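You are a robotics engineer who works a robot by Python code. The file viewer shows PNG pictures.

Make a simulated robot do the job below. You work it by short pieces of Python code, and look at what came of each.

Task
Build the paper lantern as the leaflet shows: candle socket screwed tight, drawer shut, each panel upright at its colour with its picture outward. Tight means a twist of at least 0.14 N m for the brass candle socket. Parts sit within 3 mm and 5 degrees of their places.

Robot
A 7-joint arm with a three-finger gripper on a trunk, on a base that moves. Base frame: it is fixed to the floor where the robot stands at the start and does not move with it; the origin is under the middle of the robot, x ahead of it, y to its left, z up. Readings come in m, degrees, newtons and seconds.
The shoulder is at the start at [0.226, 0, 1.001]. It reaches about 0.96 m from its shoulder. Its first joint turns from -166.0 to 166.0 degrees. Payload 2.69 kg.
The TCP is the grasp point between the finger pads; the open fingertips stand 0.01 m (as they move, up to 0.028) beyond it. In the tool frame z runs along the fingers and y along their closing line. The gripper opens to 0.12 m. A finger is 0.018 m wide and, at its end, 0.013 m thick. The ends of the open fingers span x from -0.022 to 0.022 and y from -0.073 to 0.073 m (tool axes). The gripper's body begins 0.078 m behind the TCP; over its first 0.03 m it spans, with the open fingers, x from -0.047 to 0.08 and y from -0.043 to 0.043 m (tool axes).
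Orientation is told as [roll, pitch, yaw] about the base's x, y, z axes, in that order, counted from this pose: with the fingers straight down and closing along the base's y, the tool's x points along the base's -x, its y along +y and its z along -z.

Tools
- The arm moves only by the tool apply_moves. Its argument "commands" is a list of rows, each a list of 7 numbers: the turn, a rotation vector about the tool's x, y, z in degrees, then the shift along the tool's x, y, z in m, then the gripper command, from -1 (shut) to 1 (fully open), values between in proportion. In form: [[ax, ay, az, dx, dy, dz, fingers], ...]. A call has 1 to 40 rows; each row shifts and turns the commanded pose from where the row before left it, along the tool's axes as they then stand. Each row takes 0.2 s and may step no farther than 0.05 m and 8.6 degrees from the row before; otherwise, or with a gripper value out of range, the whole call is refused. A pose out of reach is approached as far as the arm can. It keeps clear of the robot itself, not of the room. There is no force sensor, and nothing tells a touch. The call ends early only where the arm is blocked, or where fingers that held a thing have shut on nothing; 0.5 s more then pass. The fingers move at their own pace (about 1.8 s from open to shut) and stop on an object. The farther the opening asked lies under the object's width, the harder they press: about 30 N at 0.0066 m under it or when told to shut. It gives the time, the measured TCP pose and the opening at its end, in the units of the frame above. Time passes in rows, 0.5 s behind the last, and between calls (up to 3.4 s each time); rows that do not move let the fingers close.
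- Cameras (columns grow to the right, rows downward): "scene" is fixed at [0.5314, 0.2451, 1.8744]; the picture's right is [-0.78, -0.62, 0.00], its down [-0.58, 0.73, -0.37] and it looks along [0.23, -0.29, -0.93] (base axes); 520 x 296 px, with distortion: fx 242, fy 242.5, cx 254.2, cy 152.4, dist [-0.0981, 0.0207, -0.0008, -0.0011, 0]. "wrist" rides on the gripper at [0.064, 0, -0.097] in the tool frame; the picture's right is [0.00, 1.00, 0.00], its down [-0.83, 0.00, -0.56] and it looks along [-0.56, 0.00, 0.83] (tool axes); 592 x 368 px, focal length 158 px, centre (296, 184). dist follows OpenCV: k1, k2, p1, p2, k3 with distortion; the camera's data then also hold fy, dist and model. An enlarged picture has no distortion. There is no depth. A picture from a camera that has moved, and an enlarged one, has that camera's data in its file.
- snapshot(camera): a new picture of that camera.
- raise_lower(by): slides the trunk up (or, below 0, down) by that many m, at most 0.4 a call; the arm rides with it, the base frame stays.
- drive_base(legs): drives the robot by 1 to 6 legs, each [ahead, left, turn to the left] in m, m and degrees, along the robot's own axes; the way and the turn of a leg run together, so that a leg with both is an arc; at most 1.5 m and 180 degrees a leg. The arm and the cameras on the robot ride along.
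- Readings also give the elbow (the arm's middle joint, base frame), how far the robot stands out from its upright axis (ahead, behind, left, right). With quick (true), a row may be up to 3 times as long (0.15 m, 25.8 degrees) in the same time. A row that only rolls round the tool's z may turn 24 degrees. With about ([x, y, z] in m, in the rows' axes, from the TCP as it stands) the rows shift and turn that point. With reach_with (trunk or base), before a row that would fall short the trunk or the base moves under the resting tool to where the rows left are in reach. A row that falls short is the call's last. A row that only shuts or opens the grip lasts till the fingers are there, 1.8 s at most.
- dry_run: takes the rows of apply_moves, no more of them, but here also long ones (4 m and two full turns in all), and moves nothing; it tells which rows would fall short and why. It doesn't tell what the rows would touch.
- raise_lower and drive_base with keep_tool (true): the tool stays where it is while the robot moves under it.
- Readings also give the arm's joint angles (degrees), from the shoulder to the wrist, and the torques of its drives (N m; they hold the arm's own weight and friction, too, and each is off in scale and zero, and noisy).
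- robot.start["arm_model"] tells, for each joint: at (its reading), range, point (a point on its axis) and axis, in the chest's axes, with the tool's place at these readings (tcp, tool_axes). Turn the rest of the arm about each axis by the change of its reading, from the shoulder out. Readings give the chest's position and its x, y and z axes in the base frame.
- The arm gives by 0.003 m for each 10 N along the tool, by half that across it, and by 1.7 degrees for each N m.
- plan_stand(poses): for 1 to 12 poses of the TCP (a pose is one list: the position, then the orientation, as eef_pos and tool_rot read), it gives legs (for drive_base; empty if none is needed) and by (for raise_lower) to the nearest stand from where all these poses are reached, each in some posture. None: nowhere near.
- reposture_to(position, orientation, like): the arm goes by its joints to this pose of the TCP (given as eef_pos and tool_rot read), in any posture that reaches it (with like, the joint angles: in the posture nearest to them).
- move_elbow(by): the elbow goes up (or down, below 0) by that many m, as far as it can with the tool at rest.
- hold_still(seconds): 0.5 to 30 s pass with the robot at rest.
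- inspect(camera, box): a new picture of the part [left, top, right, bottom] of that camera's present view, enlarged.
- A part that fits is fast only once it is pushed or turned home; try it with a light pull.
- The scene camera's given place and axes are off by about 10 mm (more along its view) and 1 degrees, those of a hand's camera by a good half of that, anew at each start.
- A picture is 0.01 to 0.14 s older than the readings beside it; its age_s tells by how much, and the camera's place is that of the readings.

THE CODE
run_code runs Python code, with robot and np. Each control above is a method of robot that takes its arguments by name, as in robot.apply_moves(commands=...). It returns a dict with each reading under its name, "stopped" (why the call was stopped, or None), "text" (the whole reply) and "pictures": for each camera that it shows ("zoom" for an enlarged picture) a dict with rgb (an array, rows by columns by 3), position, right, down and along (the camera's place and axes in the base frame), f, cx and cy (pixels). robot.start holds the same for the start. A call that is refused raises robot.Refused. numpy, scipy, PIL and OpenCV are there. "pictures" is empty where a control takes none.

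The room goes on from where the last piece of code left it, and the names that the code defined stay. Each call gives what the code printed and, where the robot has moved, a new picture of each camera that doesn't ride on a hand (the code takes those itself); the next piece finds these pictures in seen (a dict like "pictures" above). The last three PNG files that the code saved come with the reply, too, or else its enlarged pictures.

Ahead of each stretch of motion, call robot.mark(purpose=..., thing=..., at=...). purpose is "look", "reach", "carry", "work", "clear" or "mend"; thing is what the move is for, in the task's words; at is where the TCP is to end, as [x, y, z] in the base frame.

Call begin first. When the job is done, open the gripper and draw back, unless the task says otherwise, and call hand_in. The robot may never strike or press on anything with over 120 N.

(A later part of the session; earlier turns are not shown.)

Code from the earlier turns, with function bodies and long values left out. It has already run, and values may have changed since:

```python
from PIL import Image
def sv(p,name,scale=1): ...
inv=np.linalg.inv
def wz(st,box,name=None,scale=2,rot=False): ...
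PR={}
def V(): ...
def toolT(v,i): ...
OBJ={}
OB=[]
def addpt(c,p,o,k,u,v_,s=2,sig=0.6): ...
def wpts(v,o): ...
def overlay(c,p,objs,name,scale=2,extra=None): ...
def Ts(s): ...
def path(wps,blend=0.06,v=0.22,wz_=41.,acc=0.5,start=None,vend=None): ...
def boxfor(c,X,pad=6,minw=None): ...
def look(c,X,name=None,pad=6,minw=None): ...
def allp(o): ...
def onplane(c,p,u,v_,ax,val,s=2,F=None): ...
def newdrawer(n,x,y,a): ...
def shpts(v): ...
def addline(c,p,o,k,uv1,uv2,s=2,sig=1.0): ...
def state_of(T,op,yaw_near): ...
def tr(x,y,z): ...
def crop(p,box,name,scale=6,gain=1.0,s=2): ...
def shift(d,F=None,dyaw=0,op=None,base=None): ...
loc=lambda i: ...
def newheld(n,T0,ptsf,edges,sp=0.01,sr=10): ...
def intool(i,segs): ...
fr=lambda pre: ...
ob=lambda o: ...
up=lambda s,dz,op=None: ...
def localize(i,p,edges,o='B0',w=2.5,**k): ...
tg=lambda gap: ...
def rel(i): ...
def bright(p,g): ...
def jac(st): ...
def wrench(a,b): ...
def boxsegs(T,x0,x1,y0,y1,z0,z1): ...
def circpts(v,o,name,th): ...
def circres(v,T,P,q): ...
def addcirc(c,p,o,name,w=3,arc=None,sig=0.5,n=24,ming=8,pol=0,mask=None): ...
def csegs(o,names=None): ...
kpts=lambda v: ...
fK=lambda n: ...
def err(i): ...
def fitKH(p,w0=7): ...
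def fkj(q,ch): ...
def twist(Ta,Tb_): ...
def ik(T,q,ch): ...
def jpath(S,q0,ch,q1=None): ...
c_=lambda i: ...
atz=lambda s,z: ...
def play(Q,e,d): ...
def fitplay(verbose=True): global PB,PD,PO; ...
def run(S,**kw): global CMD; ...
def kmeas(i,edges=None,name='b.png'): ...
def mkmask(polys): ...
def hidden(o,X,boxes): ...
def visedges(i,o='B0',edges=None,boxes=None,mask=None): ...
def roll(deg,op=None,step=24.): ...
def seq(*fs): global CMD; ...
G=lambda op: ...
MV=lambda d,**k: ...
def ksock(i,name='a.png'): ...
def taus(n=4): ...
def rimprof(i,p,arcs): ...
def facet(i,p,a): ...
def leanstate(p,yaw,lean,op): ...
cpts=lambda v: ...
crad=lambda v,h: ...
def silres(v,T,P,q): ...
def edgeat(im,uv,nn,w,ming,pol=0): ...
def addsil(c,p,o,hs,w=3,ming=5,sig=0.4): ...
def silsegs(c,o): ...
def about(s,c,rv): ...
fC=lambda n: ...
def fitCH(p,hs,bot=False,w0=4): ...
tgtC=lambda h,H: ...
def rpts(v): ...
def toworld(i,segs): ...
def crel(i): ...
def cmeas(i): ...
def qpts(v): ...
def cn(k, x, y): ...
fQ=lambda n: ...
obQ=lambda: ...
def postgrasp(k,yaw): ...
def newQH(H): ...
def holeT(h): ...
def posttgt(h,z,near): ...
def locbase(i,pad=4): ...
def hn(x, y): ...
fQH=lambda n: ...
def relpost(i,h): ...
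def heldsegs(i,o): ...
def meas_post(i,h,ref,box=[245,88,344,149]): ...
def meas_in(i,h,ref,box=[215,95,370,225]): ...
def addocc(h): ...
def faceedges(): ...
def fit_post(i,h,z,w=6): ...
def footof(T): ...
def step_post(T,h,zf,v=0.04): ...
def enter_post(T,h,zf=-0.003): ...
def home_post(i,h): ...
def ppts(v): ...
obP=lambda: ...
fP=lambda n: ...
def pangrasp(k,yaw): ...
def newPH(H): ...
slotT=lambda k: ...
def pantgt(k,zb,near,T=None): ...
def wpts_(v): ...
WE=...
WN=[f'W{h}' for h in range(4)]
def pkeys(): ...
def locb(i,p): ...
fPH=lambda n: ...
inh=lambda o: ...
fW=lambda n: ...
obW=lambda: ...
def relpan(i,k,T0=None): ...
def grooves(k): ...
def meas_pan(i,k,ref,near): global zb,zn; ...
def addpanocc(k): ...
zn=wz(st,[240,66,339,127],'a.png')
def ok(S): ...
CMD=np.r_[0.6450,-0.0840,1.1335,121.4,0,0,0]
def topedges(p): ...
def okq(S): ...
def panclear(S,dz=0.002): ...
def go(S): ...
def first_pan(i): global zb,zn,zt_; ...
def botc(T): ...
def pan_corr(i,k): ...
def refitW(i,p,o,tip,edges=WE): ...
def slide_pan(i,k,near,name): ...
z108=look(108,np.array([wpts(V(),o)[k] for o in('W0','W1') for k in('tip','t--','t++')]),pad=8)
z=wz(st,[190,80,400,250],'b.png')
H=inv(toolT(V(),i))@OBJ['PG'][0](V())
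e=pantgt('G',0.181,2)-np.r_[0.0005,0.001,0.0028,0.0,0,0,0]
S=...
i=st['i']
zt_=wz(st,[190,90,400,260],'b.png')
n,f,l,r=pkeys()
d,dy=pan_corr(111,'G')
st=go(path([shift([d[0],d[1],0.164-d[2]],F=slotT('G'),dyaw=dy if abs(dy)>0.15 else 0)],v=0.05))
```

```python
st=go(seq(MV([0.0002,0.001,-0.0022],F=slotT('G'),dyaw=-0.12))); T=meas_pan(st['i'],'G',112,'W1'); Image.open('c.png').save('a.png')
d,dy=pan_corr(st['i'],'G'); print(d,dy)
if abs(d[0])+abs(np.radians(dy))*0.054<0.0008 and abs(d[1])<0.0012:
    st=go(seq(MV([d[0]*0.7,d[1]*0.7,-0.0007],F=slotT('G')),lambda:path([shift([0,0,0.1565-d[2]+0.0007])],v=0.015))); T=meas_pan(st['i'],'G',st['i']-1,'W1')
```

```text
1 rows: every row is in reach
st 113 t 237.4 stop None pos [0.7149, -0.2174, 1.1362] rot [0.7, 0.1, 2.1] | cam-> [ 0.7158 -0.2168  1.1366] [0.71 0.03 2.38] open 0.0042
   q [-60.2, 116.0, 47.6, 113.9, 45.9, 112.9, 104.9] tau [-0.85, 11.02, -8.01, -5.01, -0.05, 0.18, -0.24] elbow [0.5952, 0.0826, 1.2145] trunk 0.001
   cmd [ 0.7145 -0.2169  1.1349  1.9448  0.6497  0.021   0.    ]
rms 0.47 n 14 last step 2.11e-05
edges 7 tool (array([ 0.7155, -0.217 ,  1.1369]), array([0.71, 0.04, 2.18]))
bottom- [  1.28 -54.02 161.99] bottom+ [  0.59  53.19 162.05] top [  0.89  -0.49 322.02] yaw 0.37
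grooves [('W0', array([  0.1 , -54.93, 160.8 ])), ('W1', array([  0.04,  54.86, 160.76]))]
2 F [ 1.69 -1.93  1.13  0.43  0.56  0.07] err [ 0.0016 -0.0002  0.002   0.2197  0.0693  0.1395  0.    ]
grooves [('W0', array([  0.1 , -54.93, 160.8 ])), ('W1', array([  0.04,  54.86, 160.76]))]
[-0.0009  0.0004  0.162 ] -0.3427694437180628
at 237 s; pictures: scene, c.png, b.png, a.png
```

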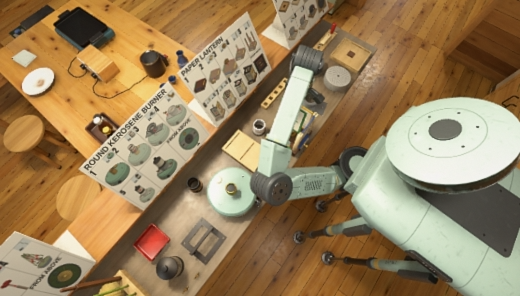

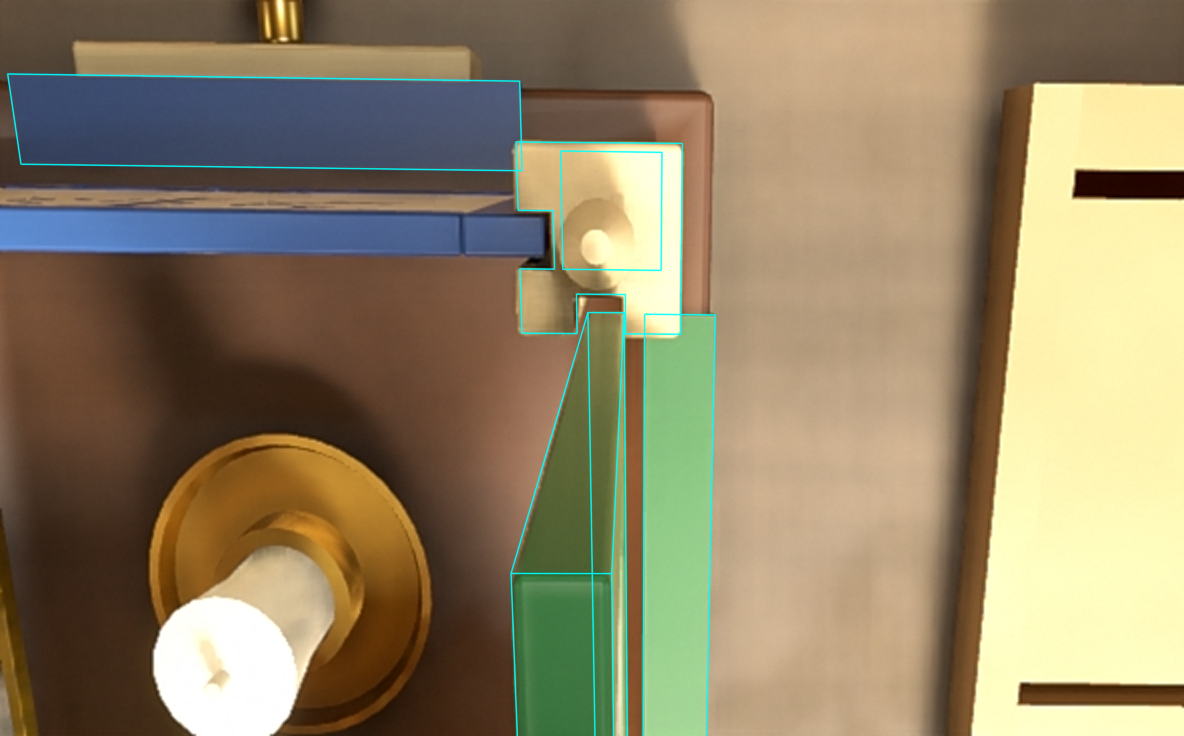

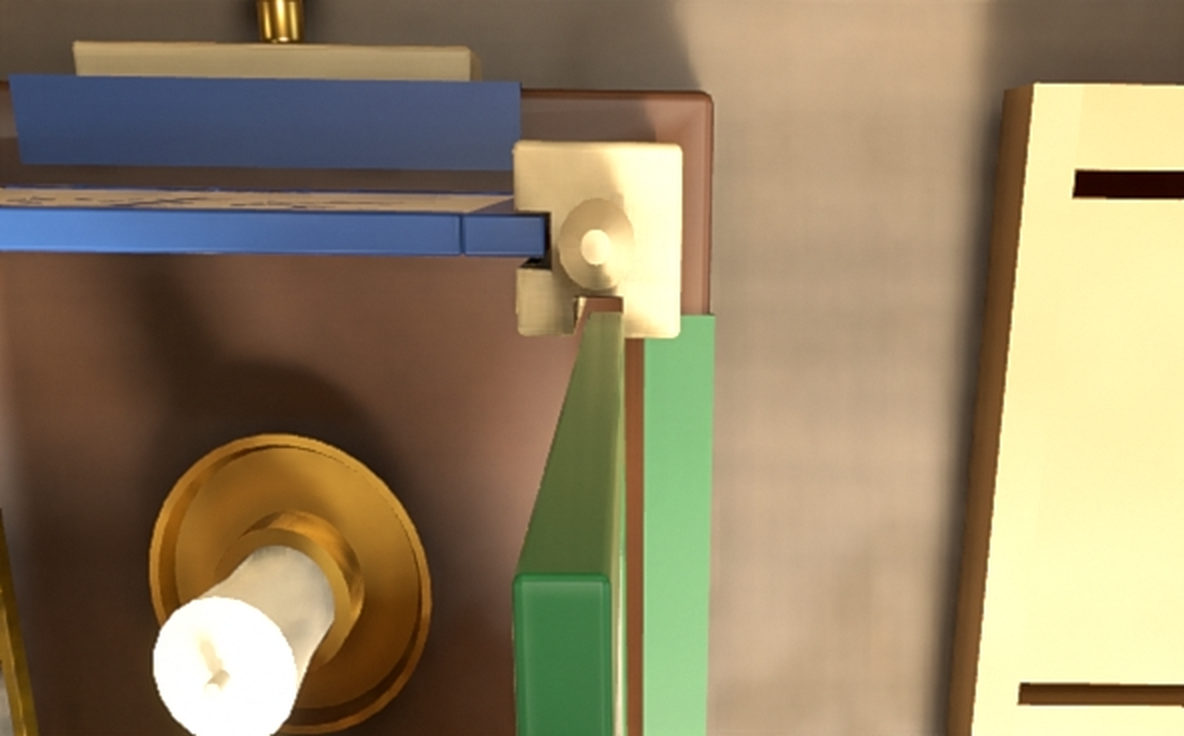

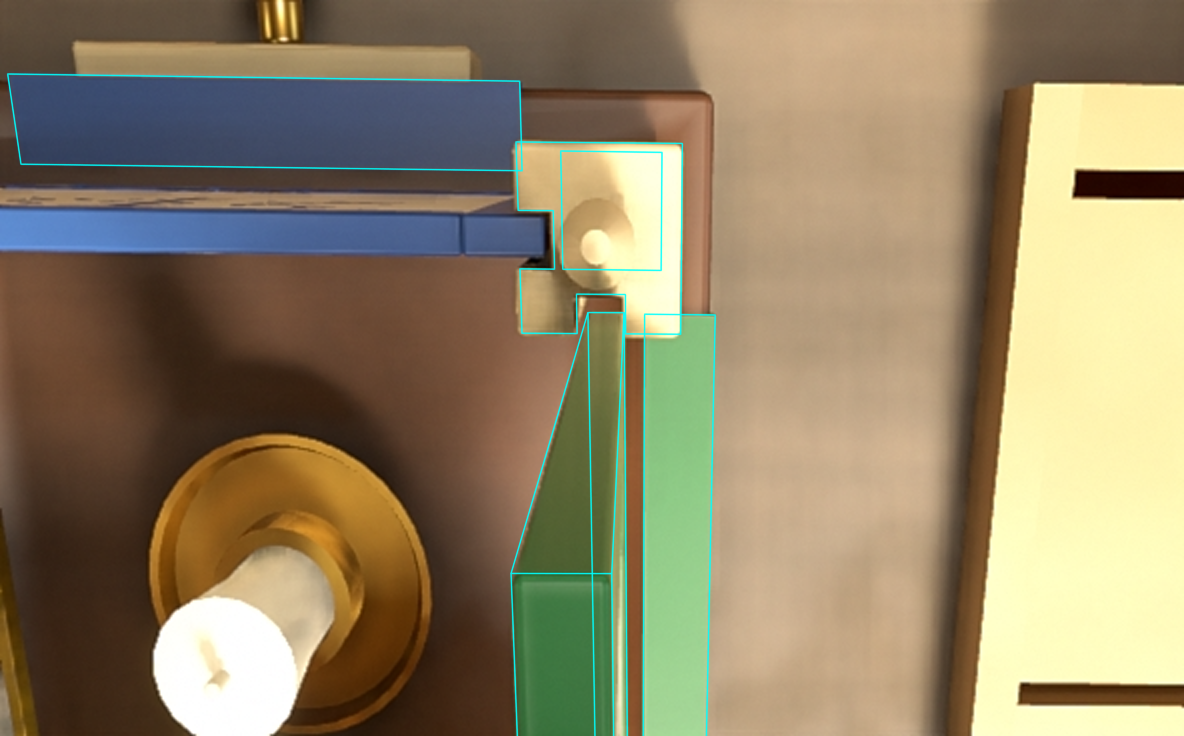

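```python
st=go(seq(MV([-0.0008,0.0003,0],F=slotT('G'),dyaw=-0.25))); T=meas_pan(st['i'],'G',113,'W1'); Image.open('c.png').save('a.png')
d,dy=pan_corr(st['i'],'G'); print(d,dy)
if abs(d[0])+abs(np.radians(dy))*0.054<0.0008 and abs(d[1])<0.0012:
    st=go(seq(MV([d[0]*0.7,d[1]*0.7,-0.0005],F=slotT('G')),lambda:path([shift([0,0,0.1568-d[2]+0.0005])],v=0.015))); T=meas_pan(st['i'],'G',st['i']-1,'W1')
```

```text
1 rows: every row is in reach
st 114 t 237.8 stop None pos [0.7155, -0.2168, 1.1367] rot [0.7, 0.0, 1.8] | cam-> [ 0.7156 -0.2166  1.1366] [ 0.76 -0.03  1.93] open 0.0042
   q [-60.1, 115.9, 47.5, 114.0, 45.8, 112.9, 105.1] tau [-0.37, 11.04, -8.7, -4.82, -0.02, 0.23, -0.12] elbow [0.5966, 0.085, 1.2134] trunk 0.001
   cmd [ 0.7142 -0.2177  1.1349  1.6948  0.6497  0.021   0.    ]
rms 0.57 n 14 last step 0.000284
edges 7 tool (array([ 0.7152, -0.217 ,  1.137 ]), array([0.61, 0.1 , 1.75]))
bottom- [  0.42 -53.38 162.02] bottom+ [  0.48  53.82 162.08] top [  0.45   0.13 322.05] yaw -0.04
grooves [('W0', array([  0.1 , -54.93, 160.8 ])), ('W1', array([  0.04,  54.86, 160.76]))]
2 F [-1.01 -0.3   0.97  0.13 -0.3  -0.13] err [0.0013 0.0002 0.002  0.0663 0.0542 0.1363 0.    ]
grooves [('W0', array([  0.1 , -54.93, 160.8 ])), ('W1', array([  0.04,  54.86, 160.76]))]
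[-0.0004 -0.0003  0.162 ] 0.06056483892872698
3 rows: every row is in reach
st 115 t 238.7 stop None pos [0.7152, -0.2174, 1.1317] rot [0.8, 0.1, 1.6] | cam-> [ 0.7152 -0.2173  1.1312] [0.77 0.04 1.87] open 0.0042
   q [-60.1, 115.4, 47.8, 114.8, 46.2, 112.5, 104.9] tau [-0.9, 10.69, -8.36, -4.93, 0.04, 0.09, -0.18] elbow [0.598, 0.0842, 1.209] trunk 0.001
   cmd [ 0.7144 -0.218   1.1296  1.6948  0.6497  0.021   0.    ]
rms 0.46 n 14 last step 3.37e-05
edges 7 tool (array([ 0.715 , -0.2175,  1.1315]), array([0.75, 0.14, 1.66]))
bottom- [  0.35 -53.03 156.56] bottom+ [  0.6   54.18 156.7 ] top [  0.21   0.37 316.63] yaw -0.13
grooves [('W0', array([  0.1 , -54.93, 160.8 ])), ('W1', array([  0.04,  54.86, 160.76]))]
2 F [ 0.25  1.15 -1.32 -0.38 -0.02  0.06] err [ 0.0009  0.0002  0.0019 -0.0278  0.1474  0.1804  0.    ]
at 239 s; pictures: scene, a.png, c.png, b.png
```

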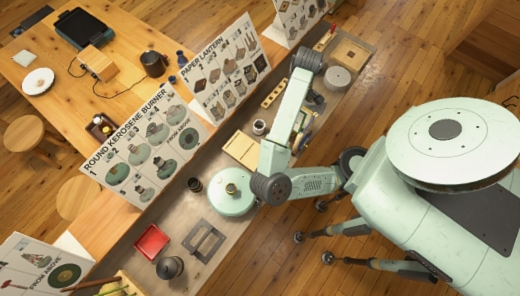

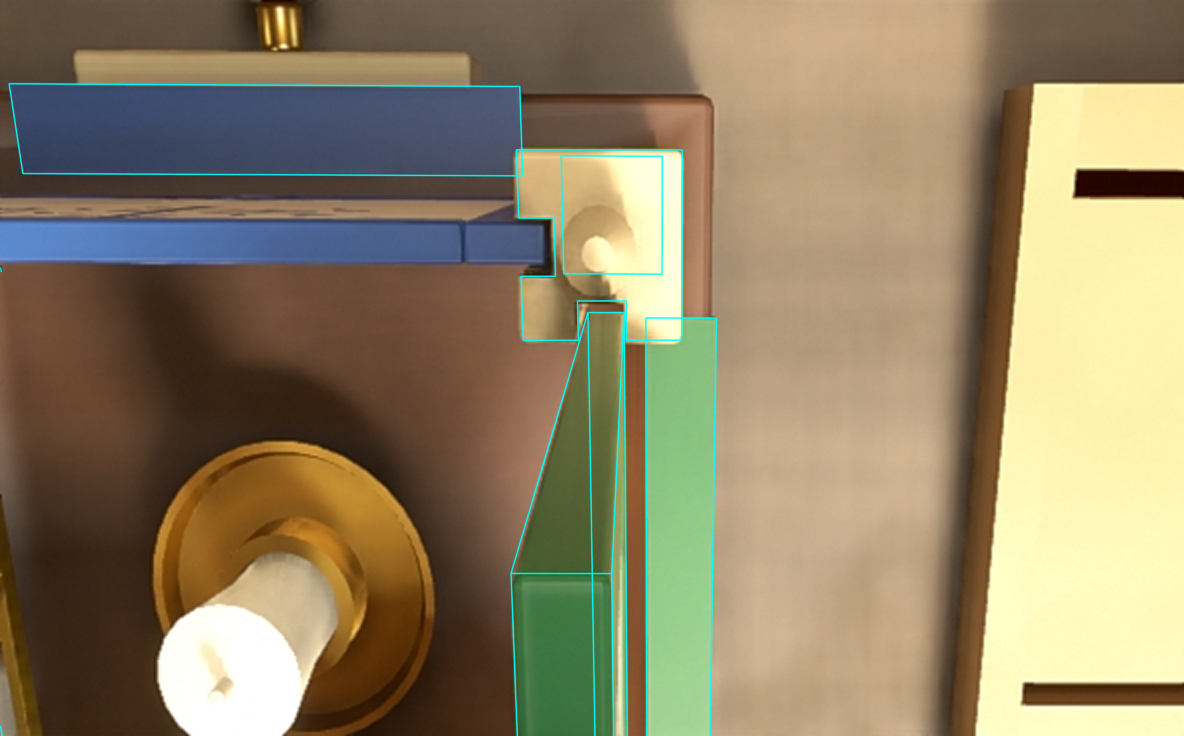

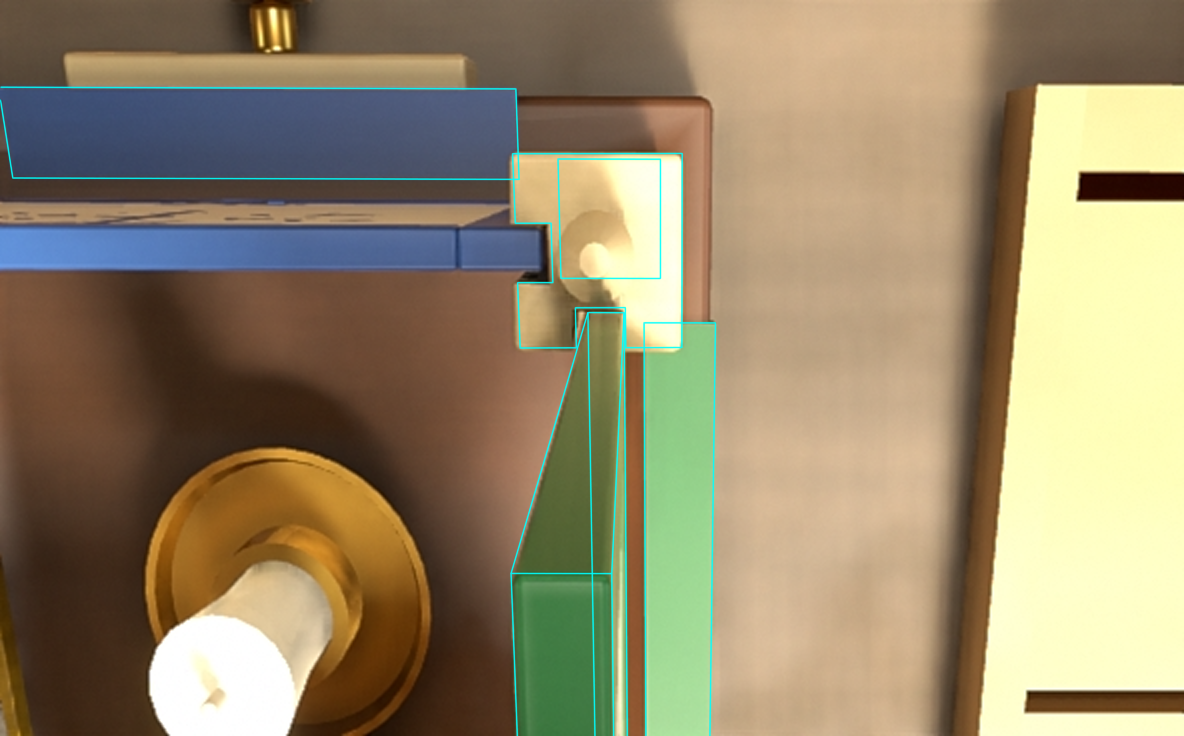

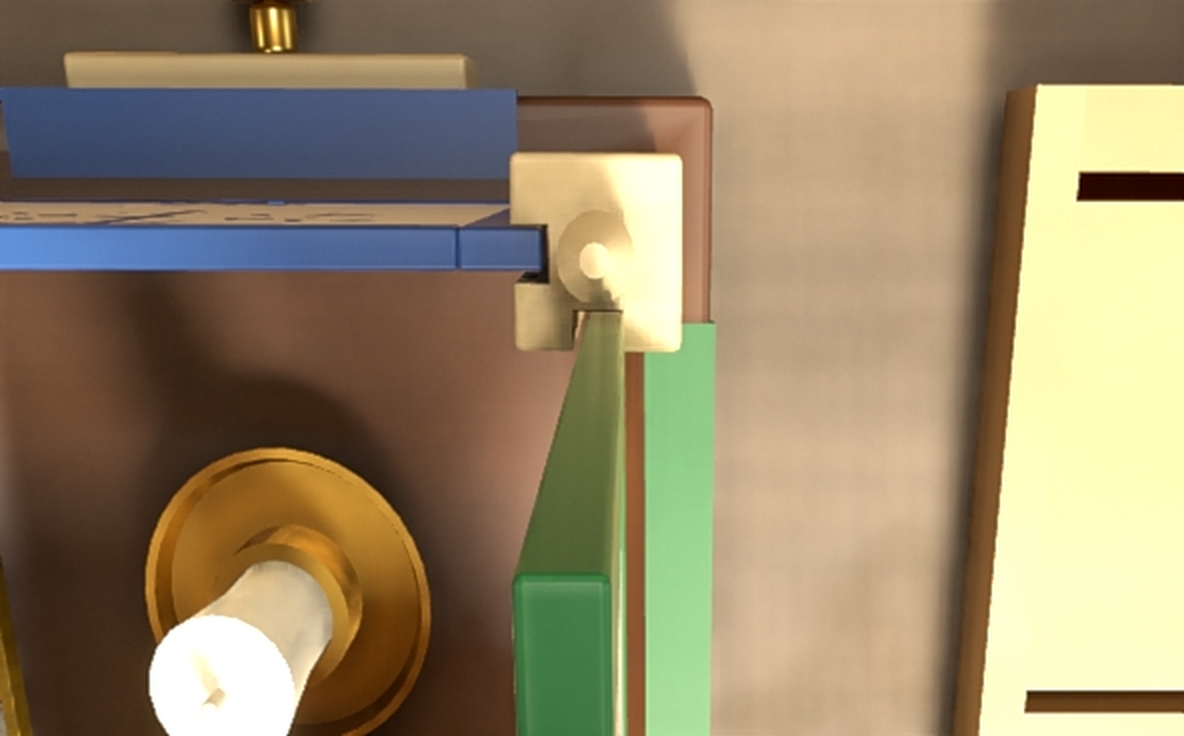

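```python
T=slide_pan(115,'G','W1','green panel')
zf=look(116,np.array([wpts(V(),'W0')['top']]),'a.png',pad=20)
```

```text
grooves [('W0', array([  0.1 , -54.93, 160.8 ])), ('W1', array([  0.04,  54.86, 160.76]))]
14 rows: every row is in reach
st 116 t 241.9 stop None pos [0.7141, -0.2179, 0.9764] rot [0.7, 0.2, 1.7] | cam-> [ 0.714  -0.2169  0.9746] [0.82 0.06 1.94] open 0.0042
   q [-62.6, 104.1, 62.7, 133.7, 60.8, 99.6, 101.5] tau [-1.18, 10.47, -7.11, -2.26, -0.09, 0.17, -0.1] elbow [0.6059, 0.1187, 1.1391] trunk 0.001
   cmd [ 0.7148 -0.2182  0.9705  1.6948  0.6497  0.021   0.    ]
rms 0.55 n 10 last step 3.8e-05
edges 5 tool (array([ 0.715 , -0.2175,  0.9753]), array([ 0.73, -0.  ,  1.76]))
bottom- [  0.45 -53.31   0.61] bottom+ [ 0.55 53.9   0.42] top [  0.32   0.59 160.51] yaw -0.05
grooves [('W0', array([  0.1 , -54.93, 160.8 ])), ('W1', array([  0.04,  54.86, 160.76]))]
1 F [-5.49  1.75 -7.15 -0.33 -1.16 -0.09] err [0.0002 0.0006 0.0049 0.0523 0.1233 0.0017 0.    ]
at 242 s; pictures: scene, b.png, c.png, a.png
```

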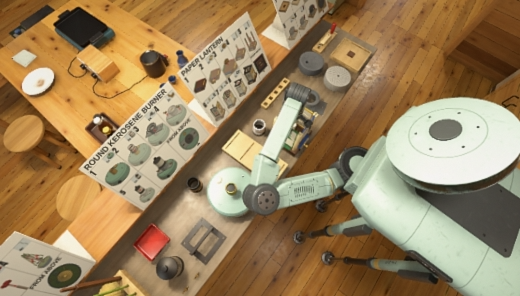

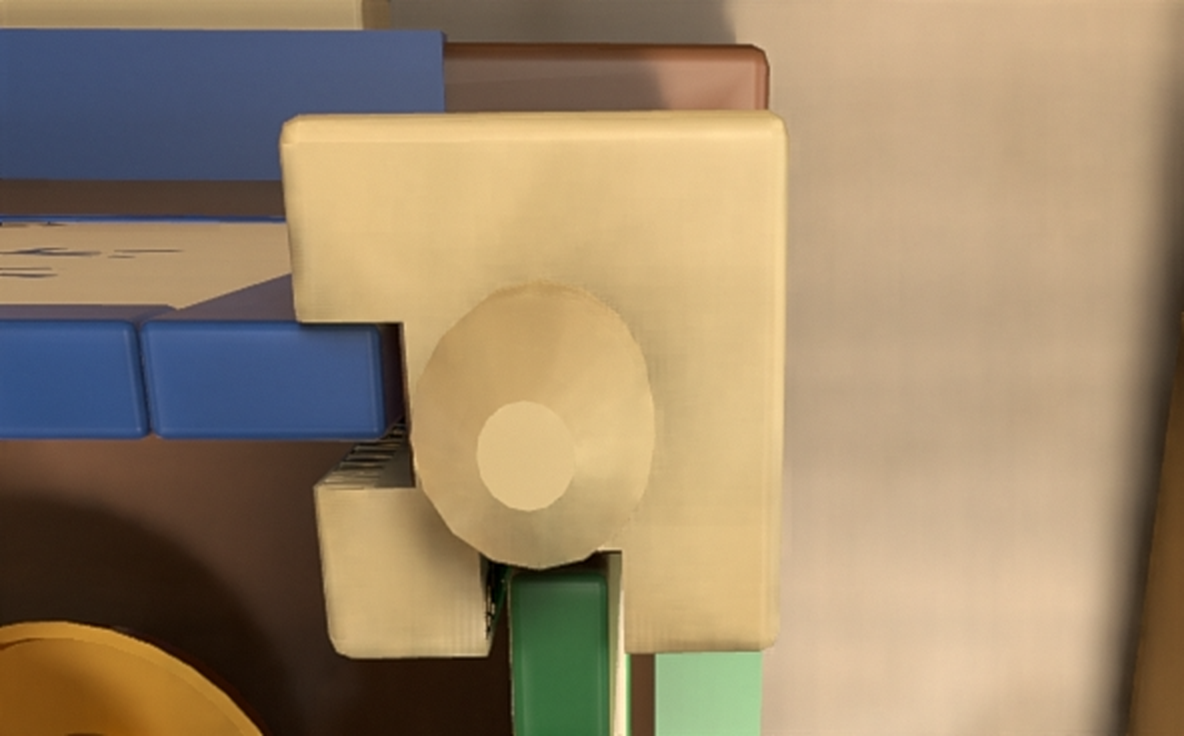

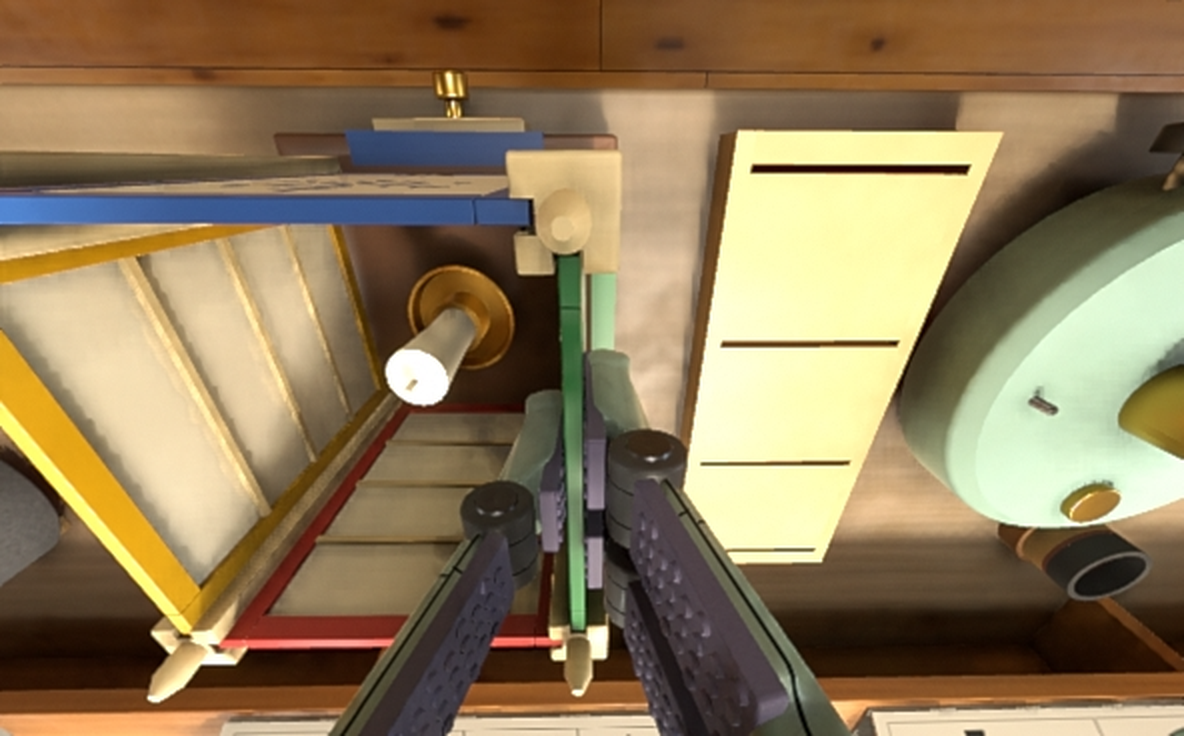

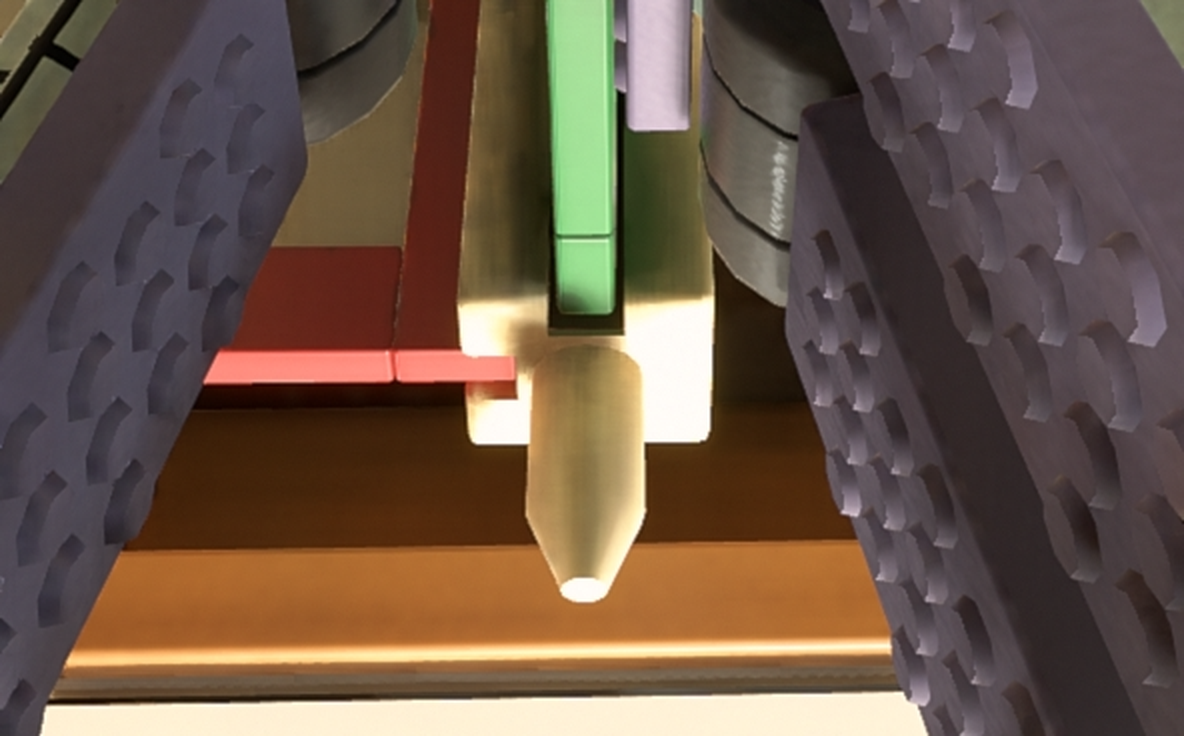

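```python
zs=look('S',allp('TF'),'a.png',pad=25); overlay('S',zs,['TF'],'b.png')
print(OBJ['TF'][0](V())); print({k:np.round(p*1e3,1) for k,p in OBJ['TF'][1](V()).items()}); print(OBJ['TF'][2])
Tf=OBJ['TF'][0](V()); yf=np.degrees(np.arctan2(Tf[1,0],Tf[0,0])); print(yf)
e=np.r_[Tf[0,3]-0.0008,Tf[1,3]-0.001,0.7793+0.0465+0.003-0.002,90+yf,0,0,0.036]
t=np.r_[0.718,-0.2777,1.062,91.86,0,0,0]
L=np.array([CMD,up(CMD,0.075),shift([0,-0.1,0.16],base=e),up(e,0.07),e,up(e,0.12),shift([0,-0.15,0.2],base=e),shift([0,0.15,0.004],base=t),t]); print(okq(L))
```

```text
[[ 0.999  -0.0452  0.      0.7127]
 [ 0.0452  0.999   0.      0.3578]
 [ 0.      0.      1.      0.7793]
 [ 0.      0.      0.      1.    ]]
{'o--': array([-71.7, -71.7,   7.8]), 'u--': array([-71.7, -71.7,   0. ]), 'i--': array([-47.9, -47.9,   7.8]), 'h--': array([-59.9, -59.9,   7.8]), 'b--': array([ -6.2, -71.1,  53.2]), 'c--': array([ -6.2, -71.1,  40.4]), 'o-+': array([-71.7,  71.7,   7.8]), 'u-+': array([-71.7,  71.7,   0. ]), 'i-+': array([-47.9,  47.9,   7.8]), 'h-+': array([-59.9,  59.9,   7.8]), 'b-+': array([-6.2, 71.1, 53.2]), 'c-+': array([-6.2, 71.1, 40.4]), 'o+-': array([ 71.7, -71.7,   7.8]), 'u+-': array([ 71.7, -71.7,   0. ]), 'i+-': array([ 47.9, -47.9,   7.8]), 'h+-': array([ 59.9, -59.9,   7.8]), 'b+-': array([  6.2, -71.1,  53.2]), 'c+-': array([  6.2, -71.1,  40.4]), 'o++': array([71.7, 71.7,  7.8]), 'u++': array([71.7, 71.7,  0. ]), 'i++': array([47.9, 47.9,  7.8]), 'h++': array([59.9, 59.9,  7.8]), 'b++': array([ 6.2, 71.1, 53.2]), 'c++': array([ 6.2, 71.1, 40.4])}
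[('o--', 'o-+'), ('o-+', 'o++'), ('o++', 'o+-'), ('o+-', 'o--'), ('i--', 'i-+'), ('i-+', 'i++'), ('i++', 'i+-'), ('i+-', 'i--'), ('b--', 'b-+'), ('b-+', 'b++'), ('b++', 'b+-'), ('b+-', 'b--')]
2.591312242446803
every row is in reach
at 242 s; pictures: scene, a.png, b.png
```

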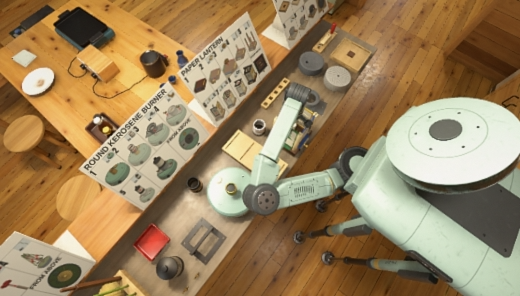

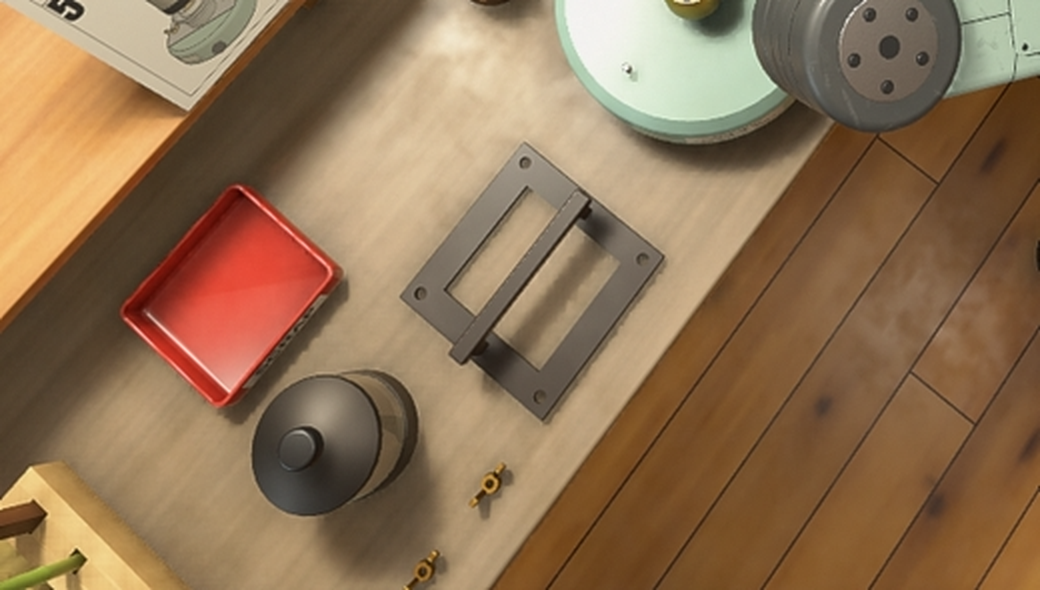

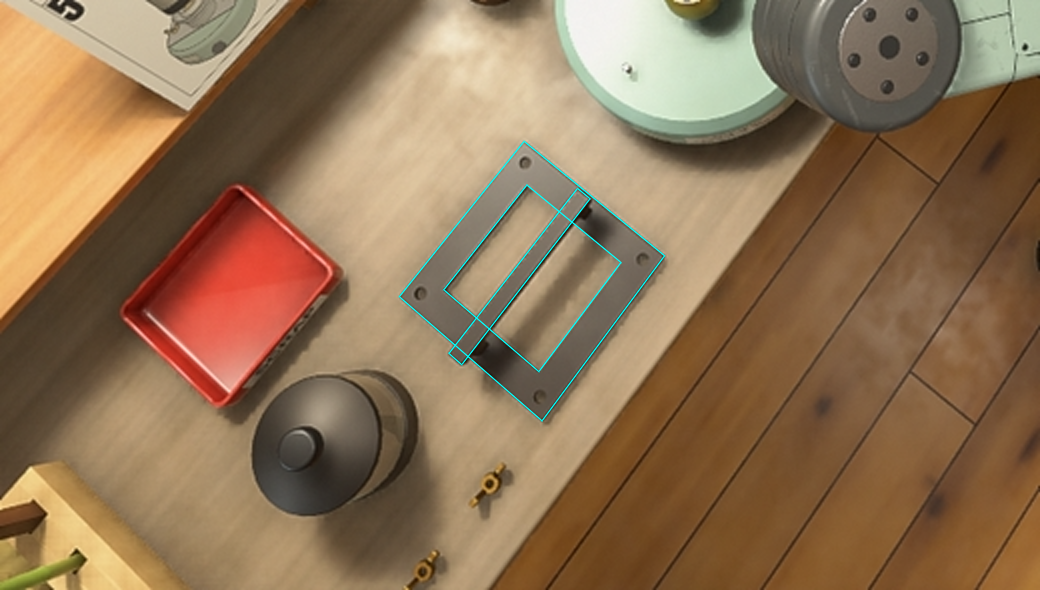

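```python
print(onplane('S',zs,415,400,2,0.7793))
robot.mark(purpose='clear',thing='green panel',at=[float(x) for x in CMD[:3]])
st=run(seq(G(0.024))); addpanocc('G')
S=path([shift([0,0,0.072]),shift([0,-0.09,0.15],base=e),up(e,0.065),e],blend=[0.02,0.06,0.03,0.02]); print(S[:,:4])
robot.mark(purpose='reach',thing='top frame',at=[float(x) for x in e[:3]])
st=go(S); i=st['i']
sv(st['w'],'a.png',2); z=look(i,allp('TF'),'b.png',pad=8); overlay(i,z,['TF'],'c.png')
```

```text
[0.7212 0.4771 0.7793]
st 117 t 242.7 stop None pos [0.7146, -0.2177, 0.9727] rot [0.7, 0.2, 1.7] | cam-> [ 0.7137 -0.2172  0.9723] [ 0.66 -0.01  1.89] open 0.0239
   q [-62.8, 103.9, 63.0, 134.0, 61.1, 99.3, 101.5] tau [-0.79, 11.72, -8.94, -3.8, 0.05, 0.11, -0.2] elbow [0.6043, 0.1144, 1.1337] trunk 0.001
   cmd [ 0.7148 -0.2182  0.9705  1.6948  0.6497  0.021   0.024 ]
[[ 0.7148 -0.2182  0.9705  1.6948]
 [ 0.7148 -0.2182  0.9804  1.6948]
 [ 0.7148 -0.2182  1.0101  1.6948]
 [ 0.7147 -0.1988  1.0399  5.3286]
 [ 0.7144 -0.1555  1.034  13.4537]
 [ 0.7142 -0.1121  1.0281 21.5787]
 [ 0.7139 -0.0688  1.0223 29.7037]
 [ 0.7136 -0.0254  1.0164 37.8287]
 [ 0.7134  0.0179  1.0105 45.9537]
 [ 0.7131  0.0613  1.0046 54.0787]
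 [ 0.7128  0.1046  0.9988 62.2037]
 [ 0.7126  0.148   0.9929 70.3287]
 [ 0.7123  0.1914  0.987  78.4537]
 [ 0.7121  0.2344  0.9792 86.0628]
 [ 0.7119  0.2746  0.9623 90.9497]
 [ 0.7119  0.3096  0.9363 92.5888]
 [ 0.7119  0.3411  0.9059 92.5913]
 [ 0.7119  0.3567  0.8663 92.5913]
 [ 0.7119  0.3568  0.8367 92.5913]
 [ 0.7119  0.3568  0.8268 92.5913]]
19 rows: every row is in reach
st 118 t 247.1 stop None pos [0.712, 0.3579, 0.8289] rot [0.2, 0.0, 92.5] | cam-> [0.7125 0.3594 0.8286] [ 0.25  0.03 92.67] open 0.0353
   q [-99.2, 94.5, 91.2, 76.0, 85.4, 90.1, 110.8] tau [-0.91, 22.43, -11.56, -0.79, -0.06, 0.2, -0.2] elbow [0.3936, 0.187, 1.0633] trunk 0.001
   cmd [ 0.7119  0.3568  0.8268 92.5913  0.      0.      0.036 ]
at 247 s; pictures: scene, a.png, b.png, c.png
```

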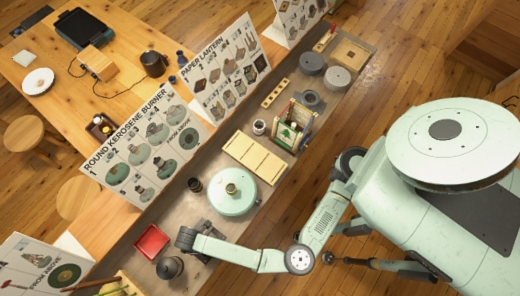

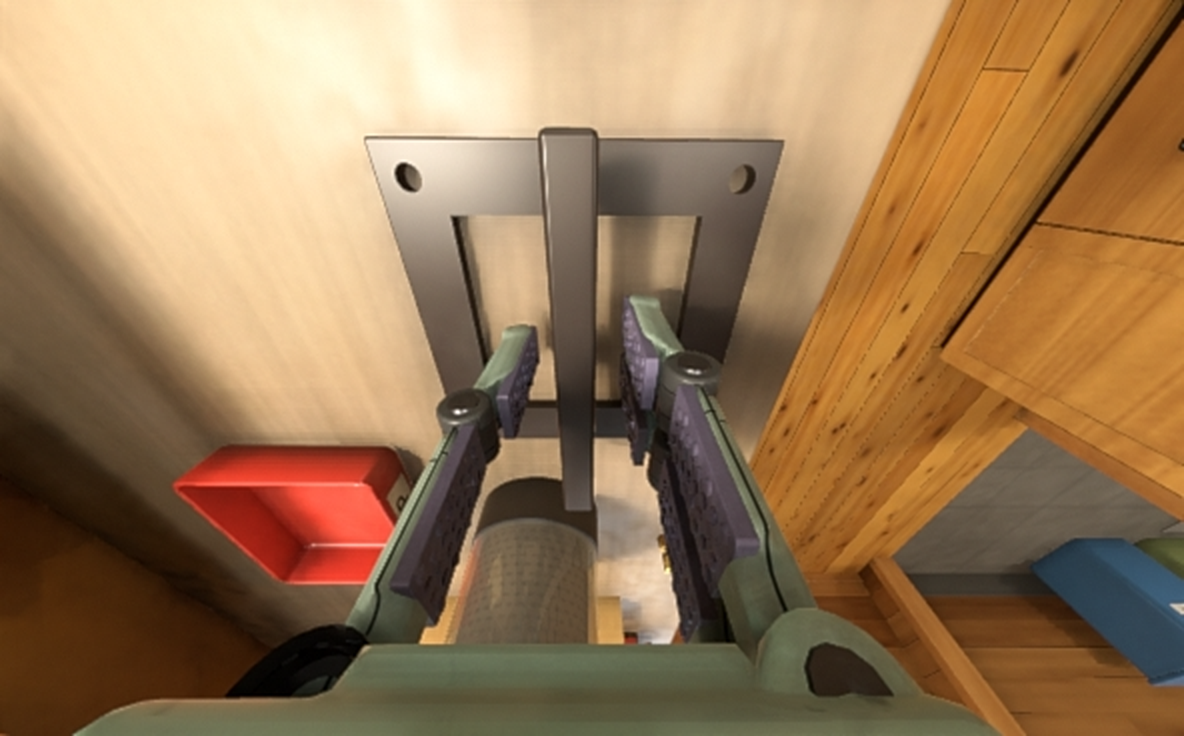

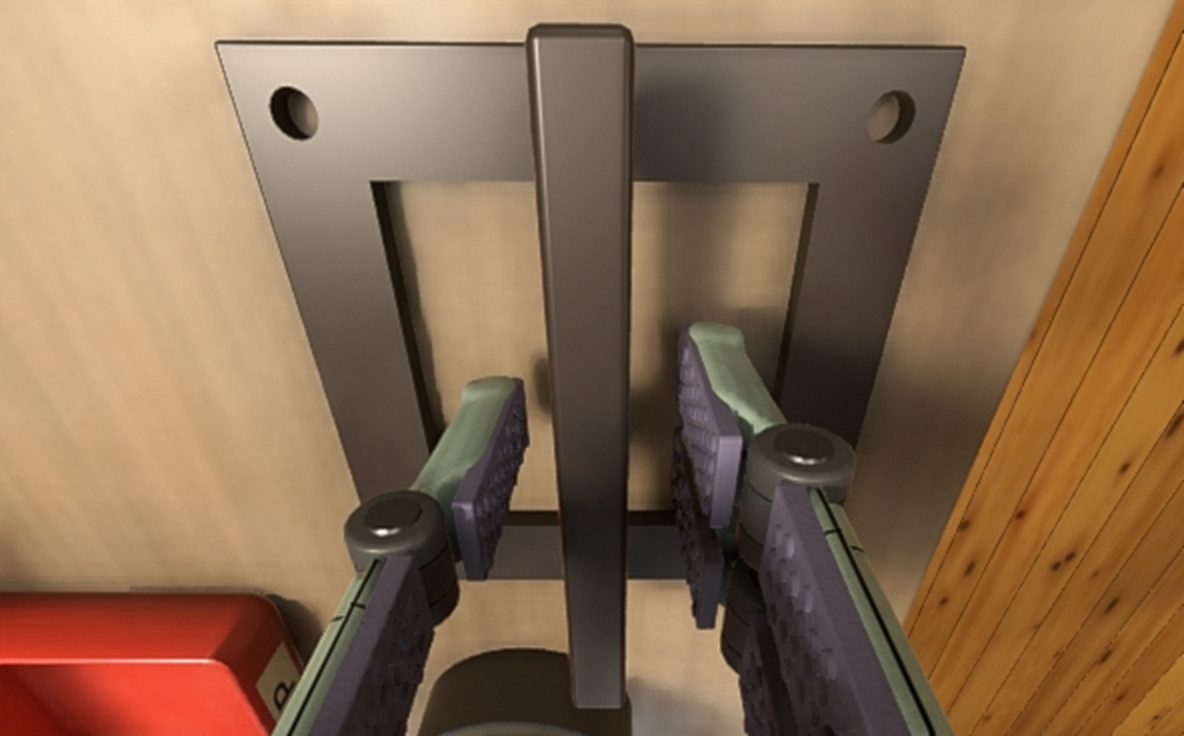

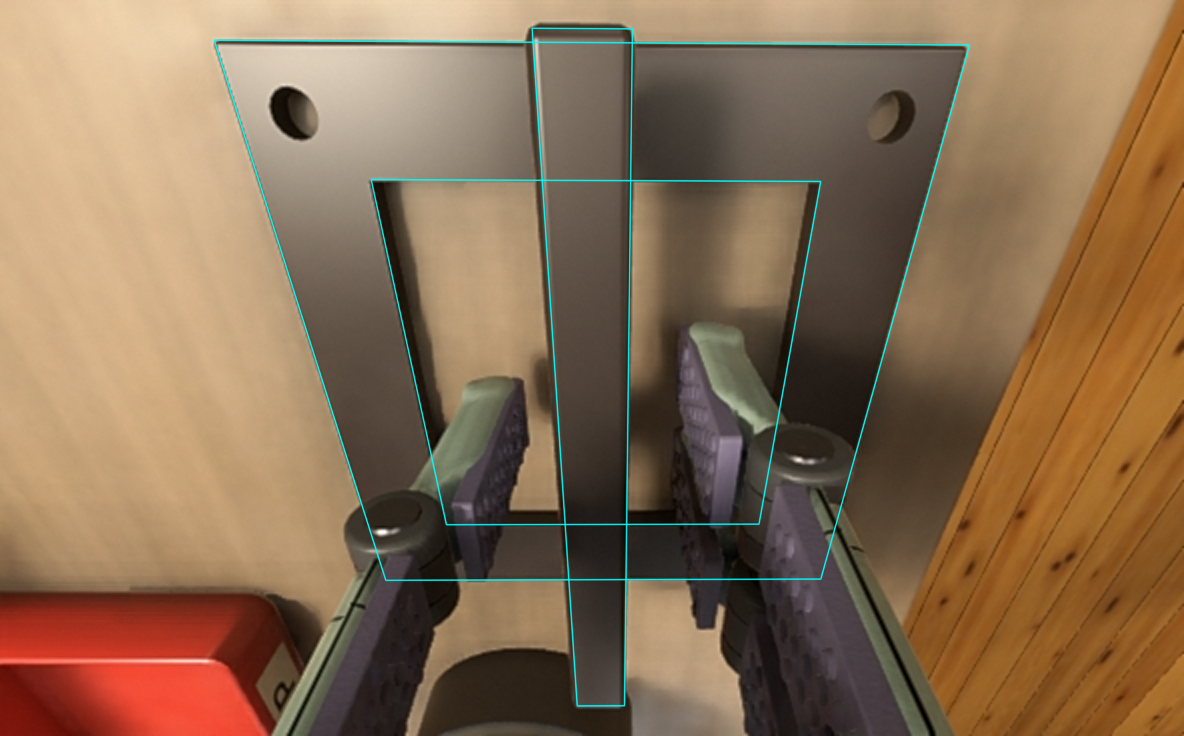

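```python
zl=look('S',np.vstack([allp('B0')]+[wpts(V(),o)['tip'] for o in WN]),'a.png',pad=6)
st=run(seq(MV([0.0008,-0.0008,0],op=0.028),G(0.003))); i=st['i']
zF=look(i,allp('TF'),'b.png',pad=8); boxF=boxfor(i,allp('TF'),8,None); print(boxF)
H=inv(toolT(V(),i))@OBJ['TF'][0](V()); print(H)
newheld('FH',H,OBJ['TF'][1],OBJ['TF'][2],0.002,1.5); overlay('T',zF,['FH'],'c.png')
```

```text
st 119 t 248.1 stop None pos [0.7146, 0.3572, 0.8301] rot [0.2, 0.0, 92.5] | cam-> [0.7143 0.3586 0.8286] [ 0.13  0.02 92.65] open 0.0134
   q [-99.0, 94.5, 91.2, 76.0, 85.4, 90.0, 110.6] tau [-0.59, 21.65, -11.67, -0.91, 0.01, 0.19, -0.12] elbow [0.3969, 0.1828, 1.0632] trunk 0.001
   cmd [ 0.7127  0.356   0.8268 92.5913  0.      0.      0.003 ]
[127, 59, 454, 262]
[[-0.0008 -1.      0.0001  0.    ]
 [-1.      0.0008  0.0031  0.0016]
 [-0.0031 -0.0001 -1.      0.0501]
 [ 0.      0.      0.      1.    ]]
at 248 s; pictures: scene, a.png, b.png, c.png
```

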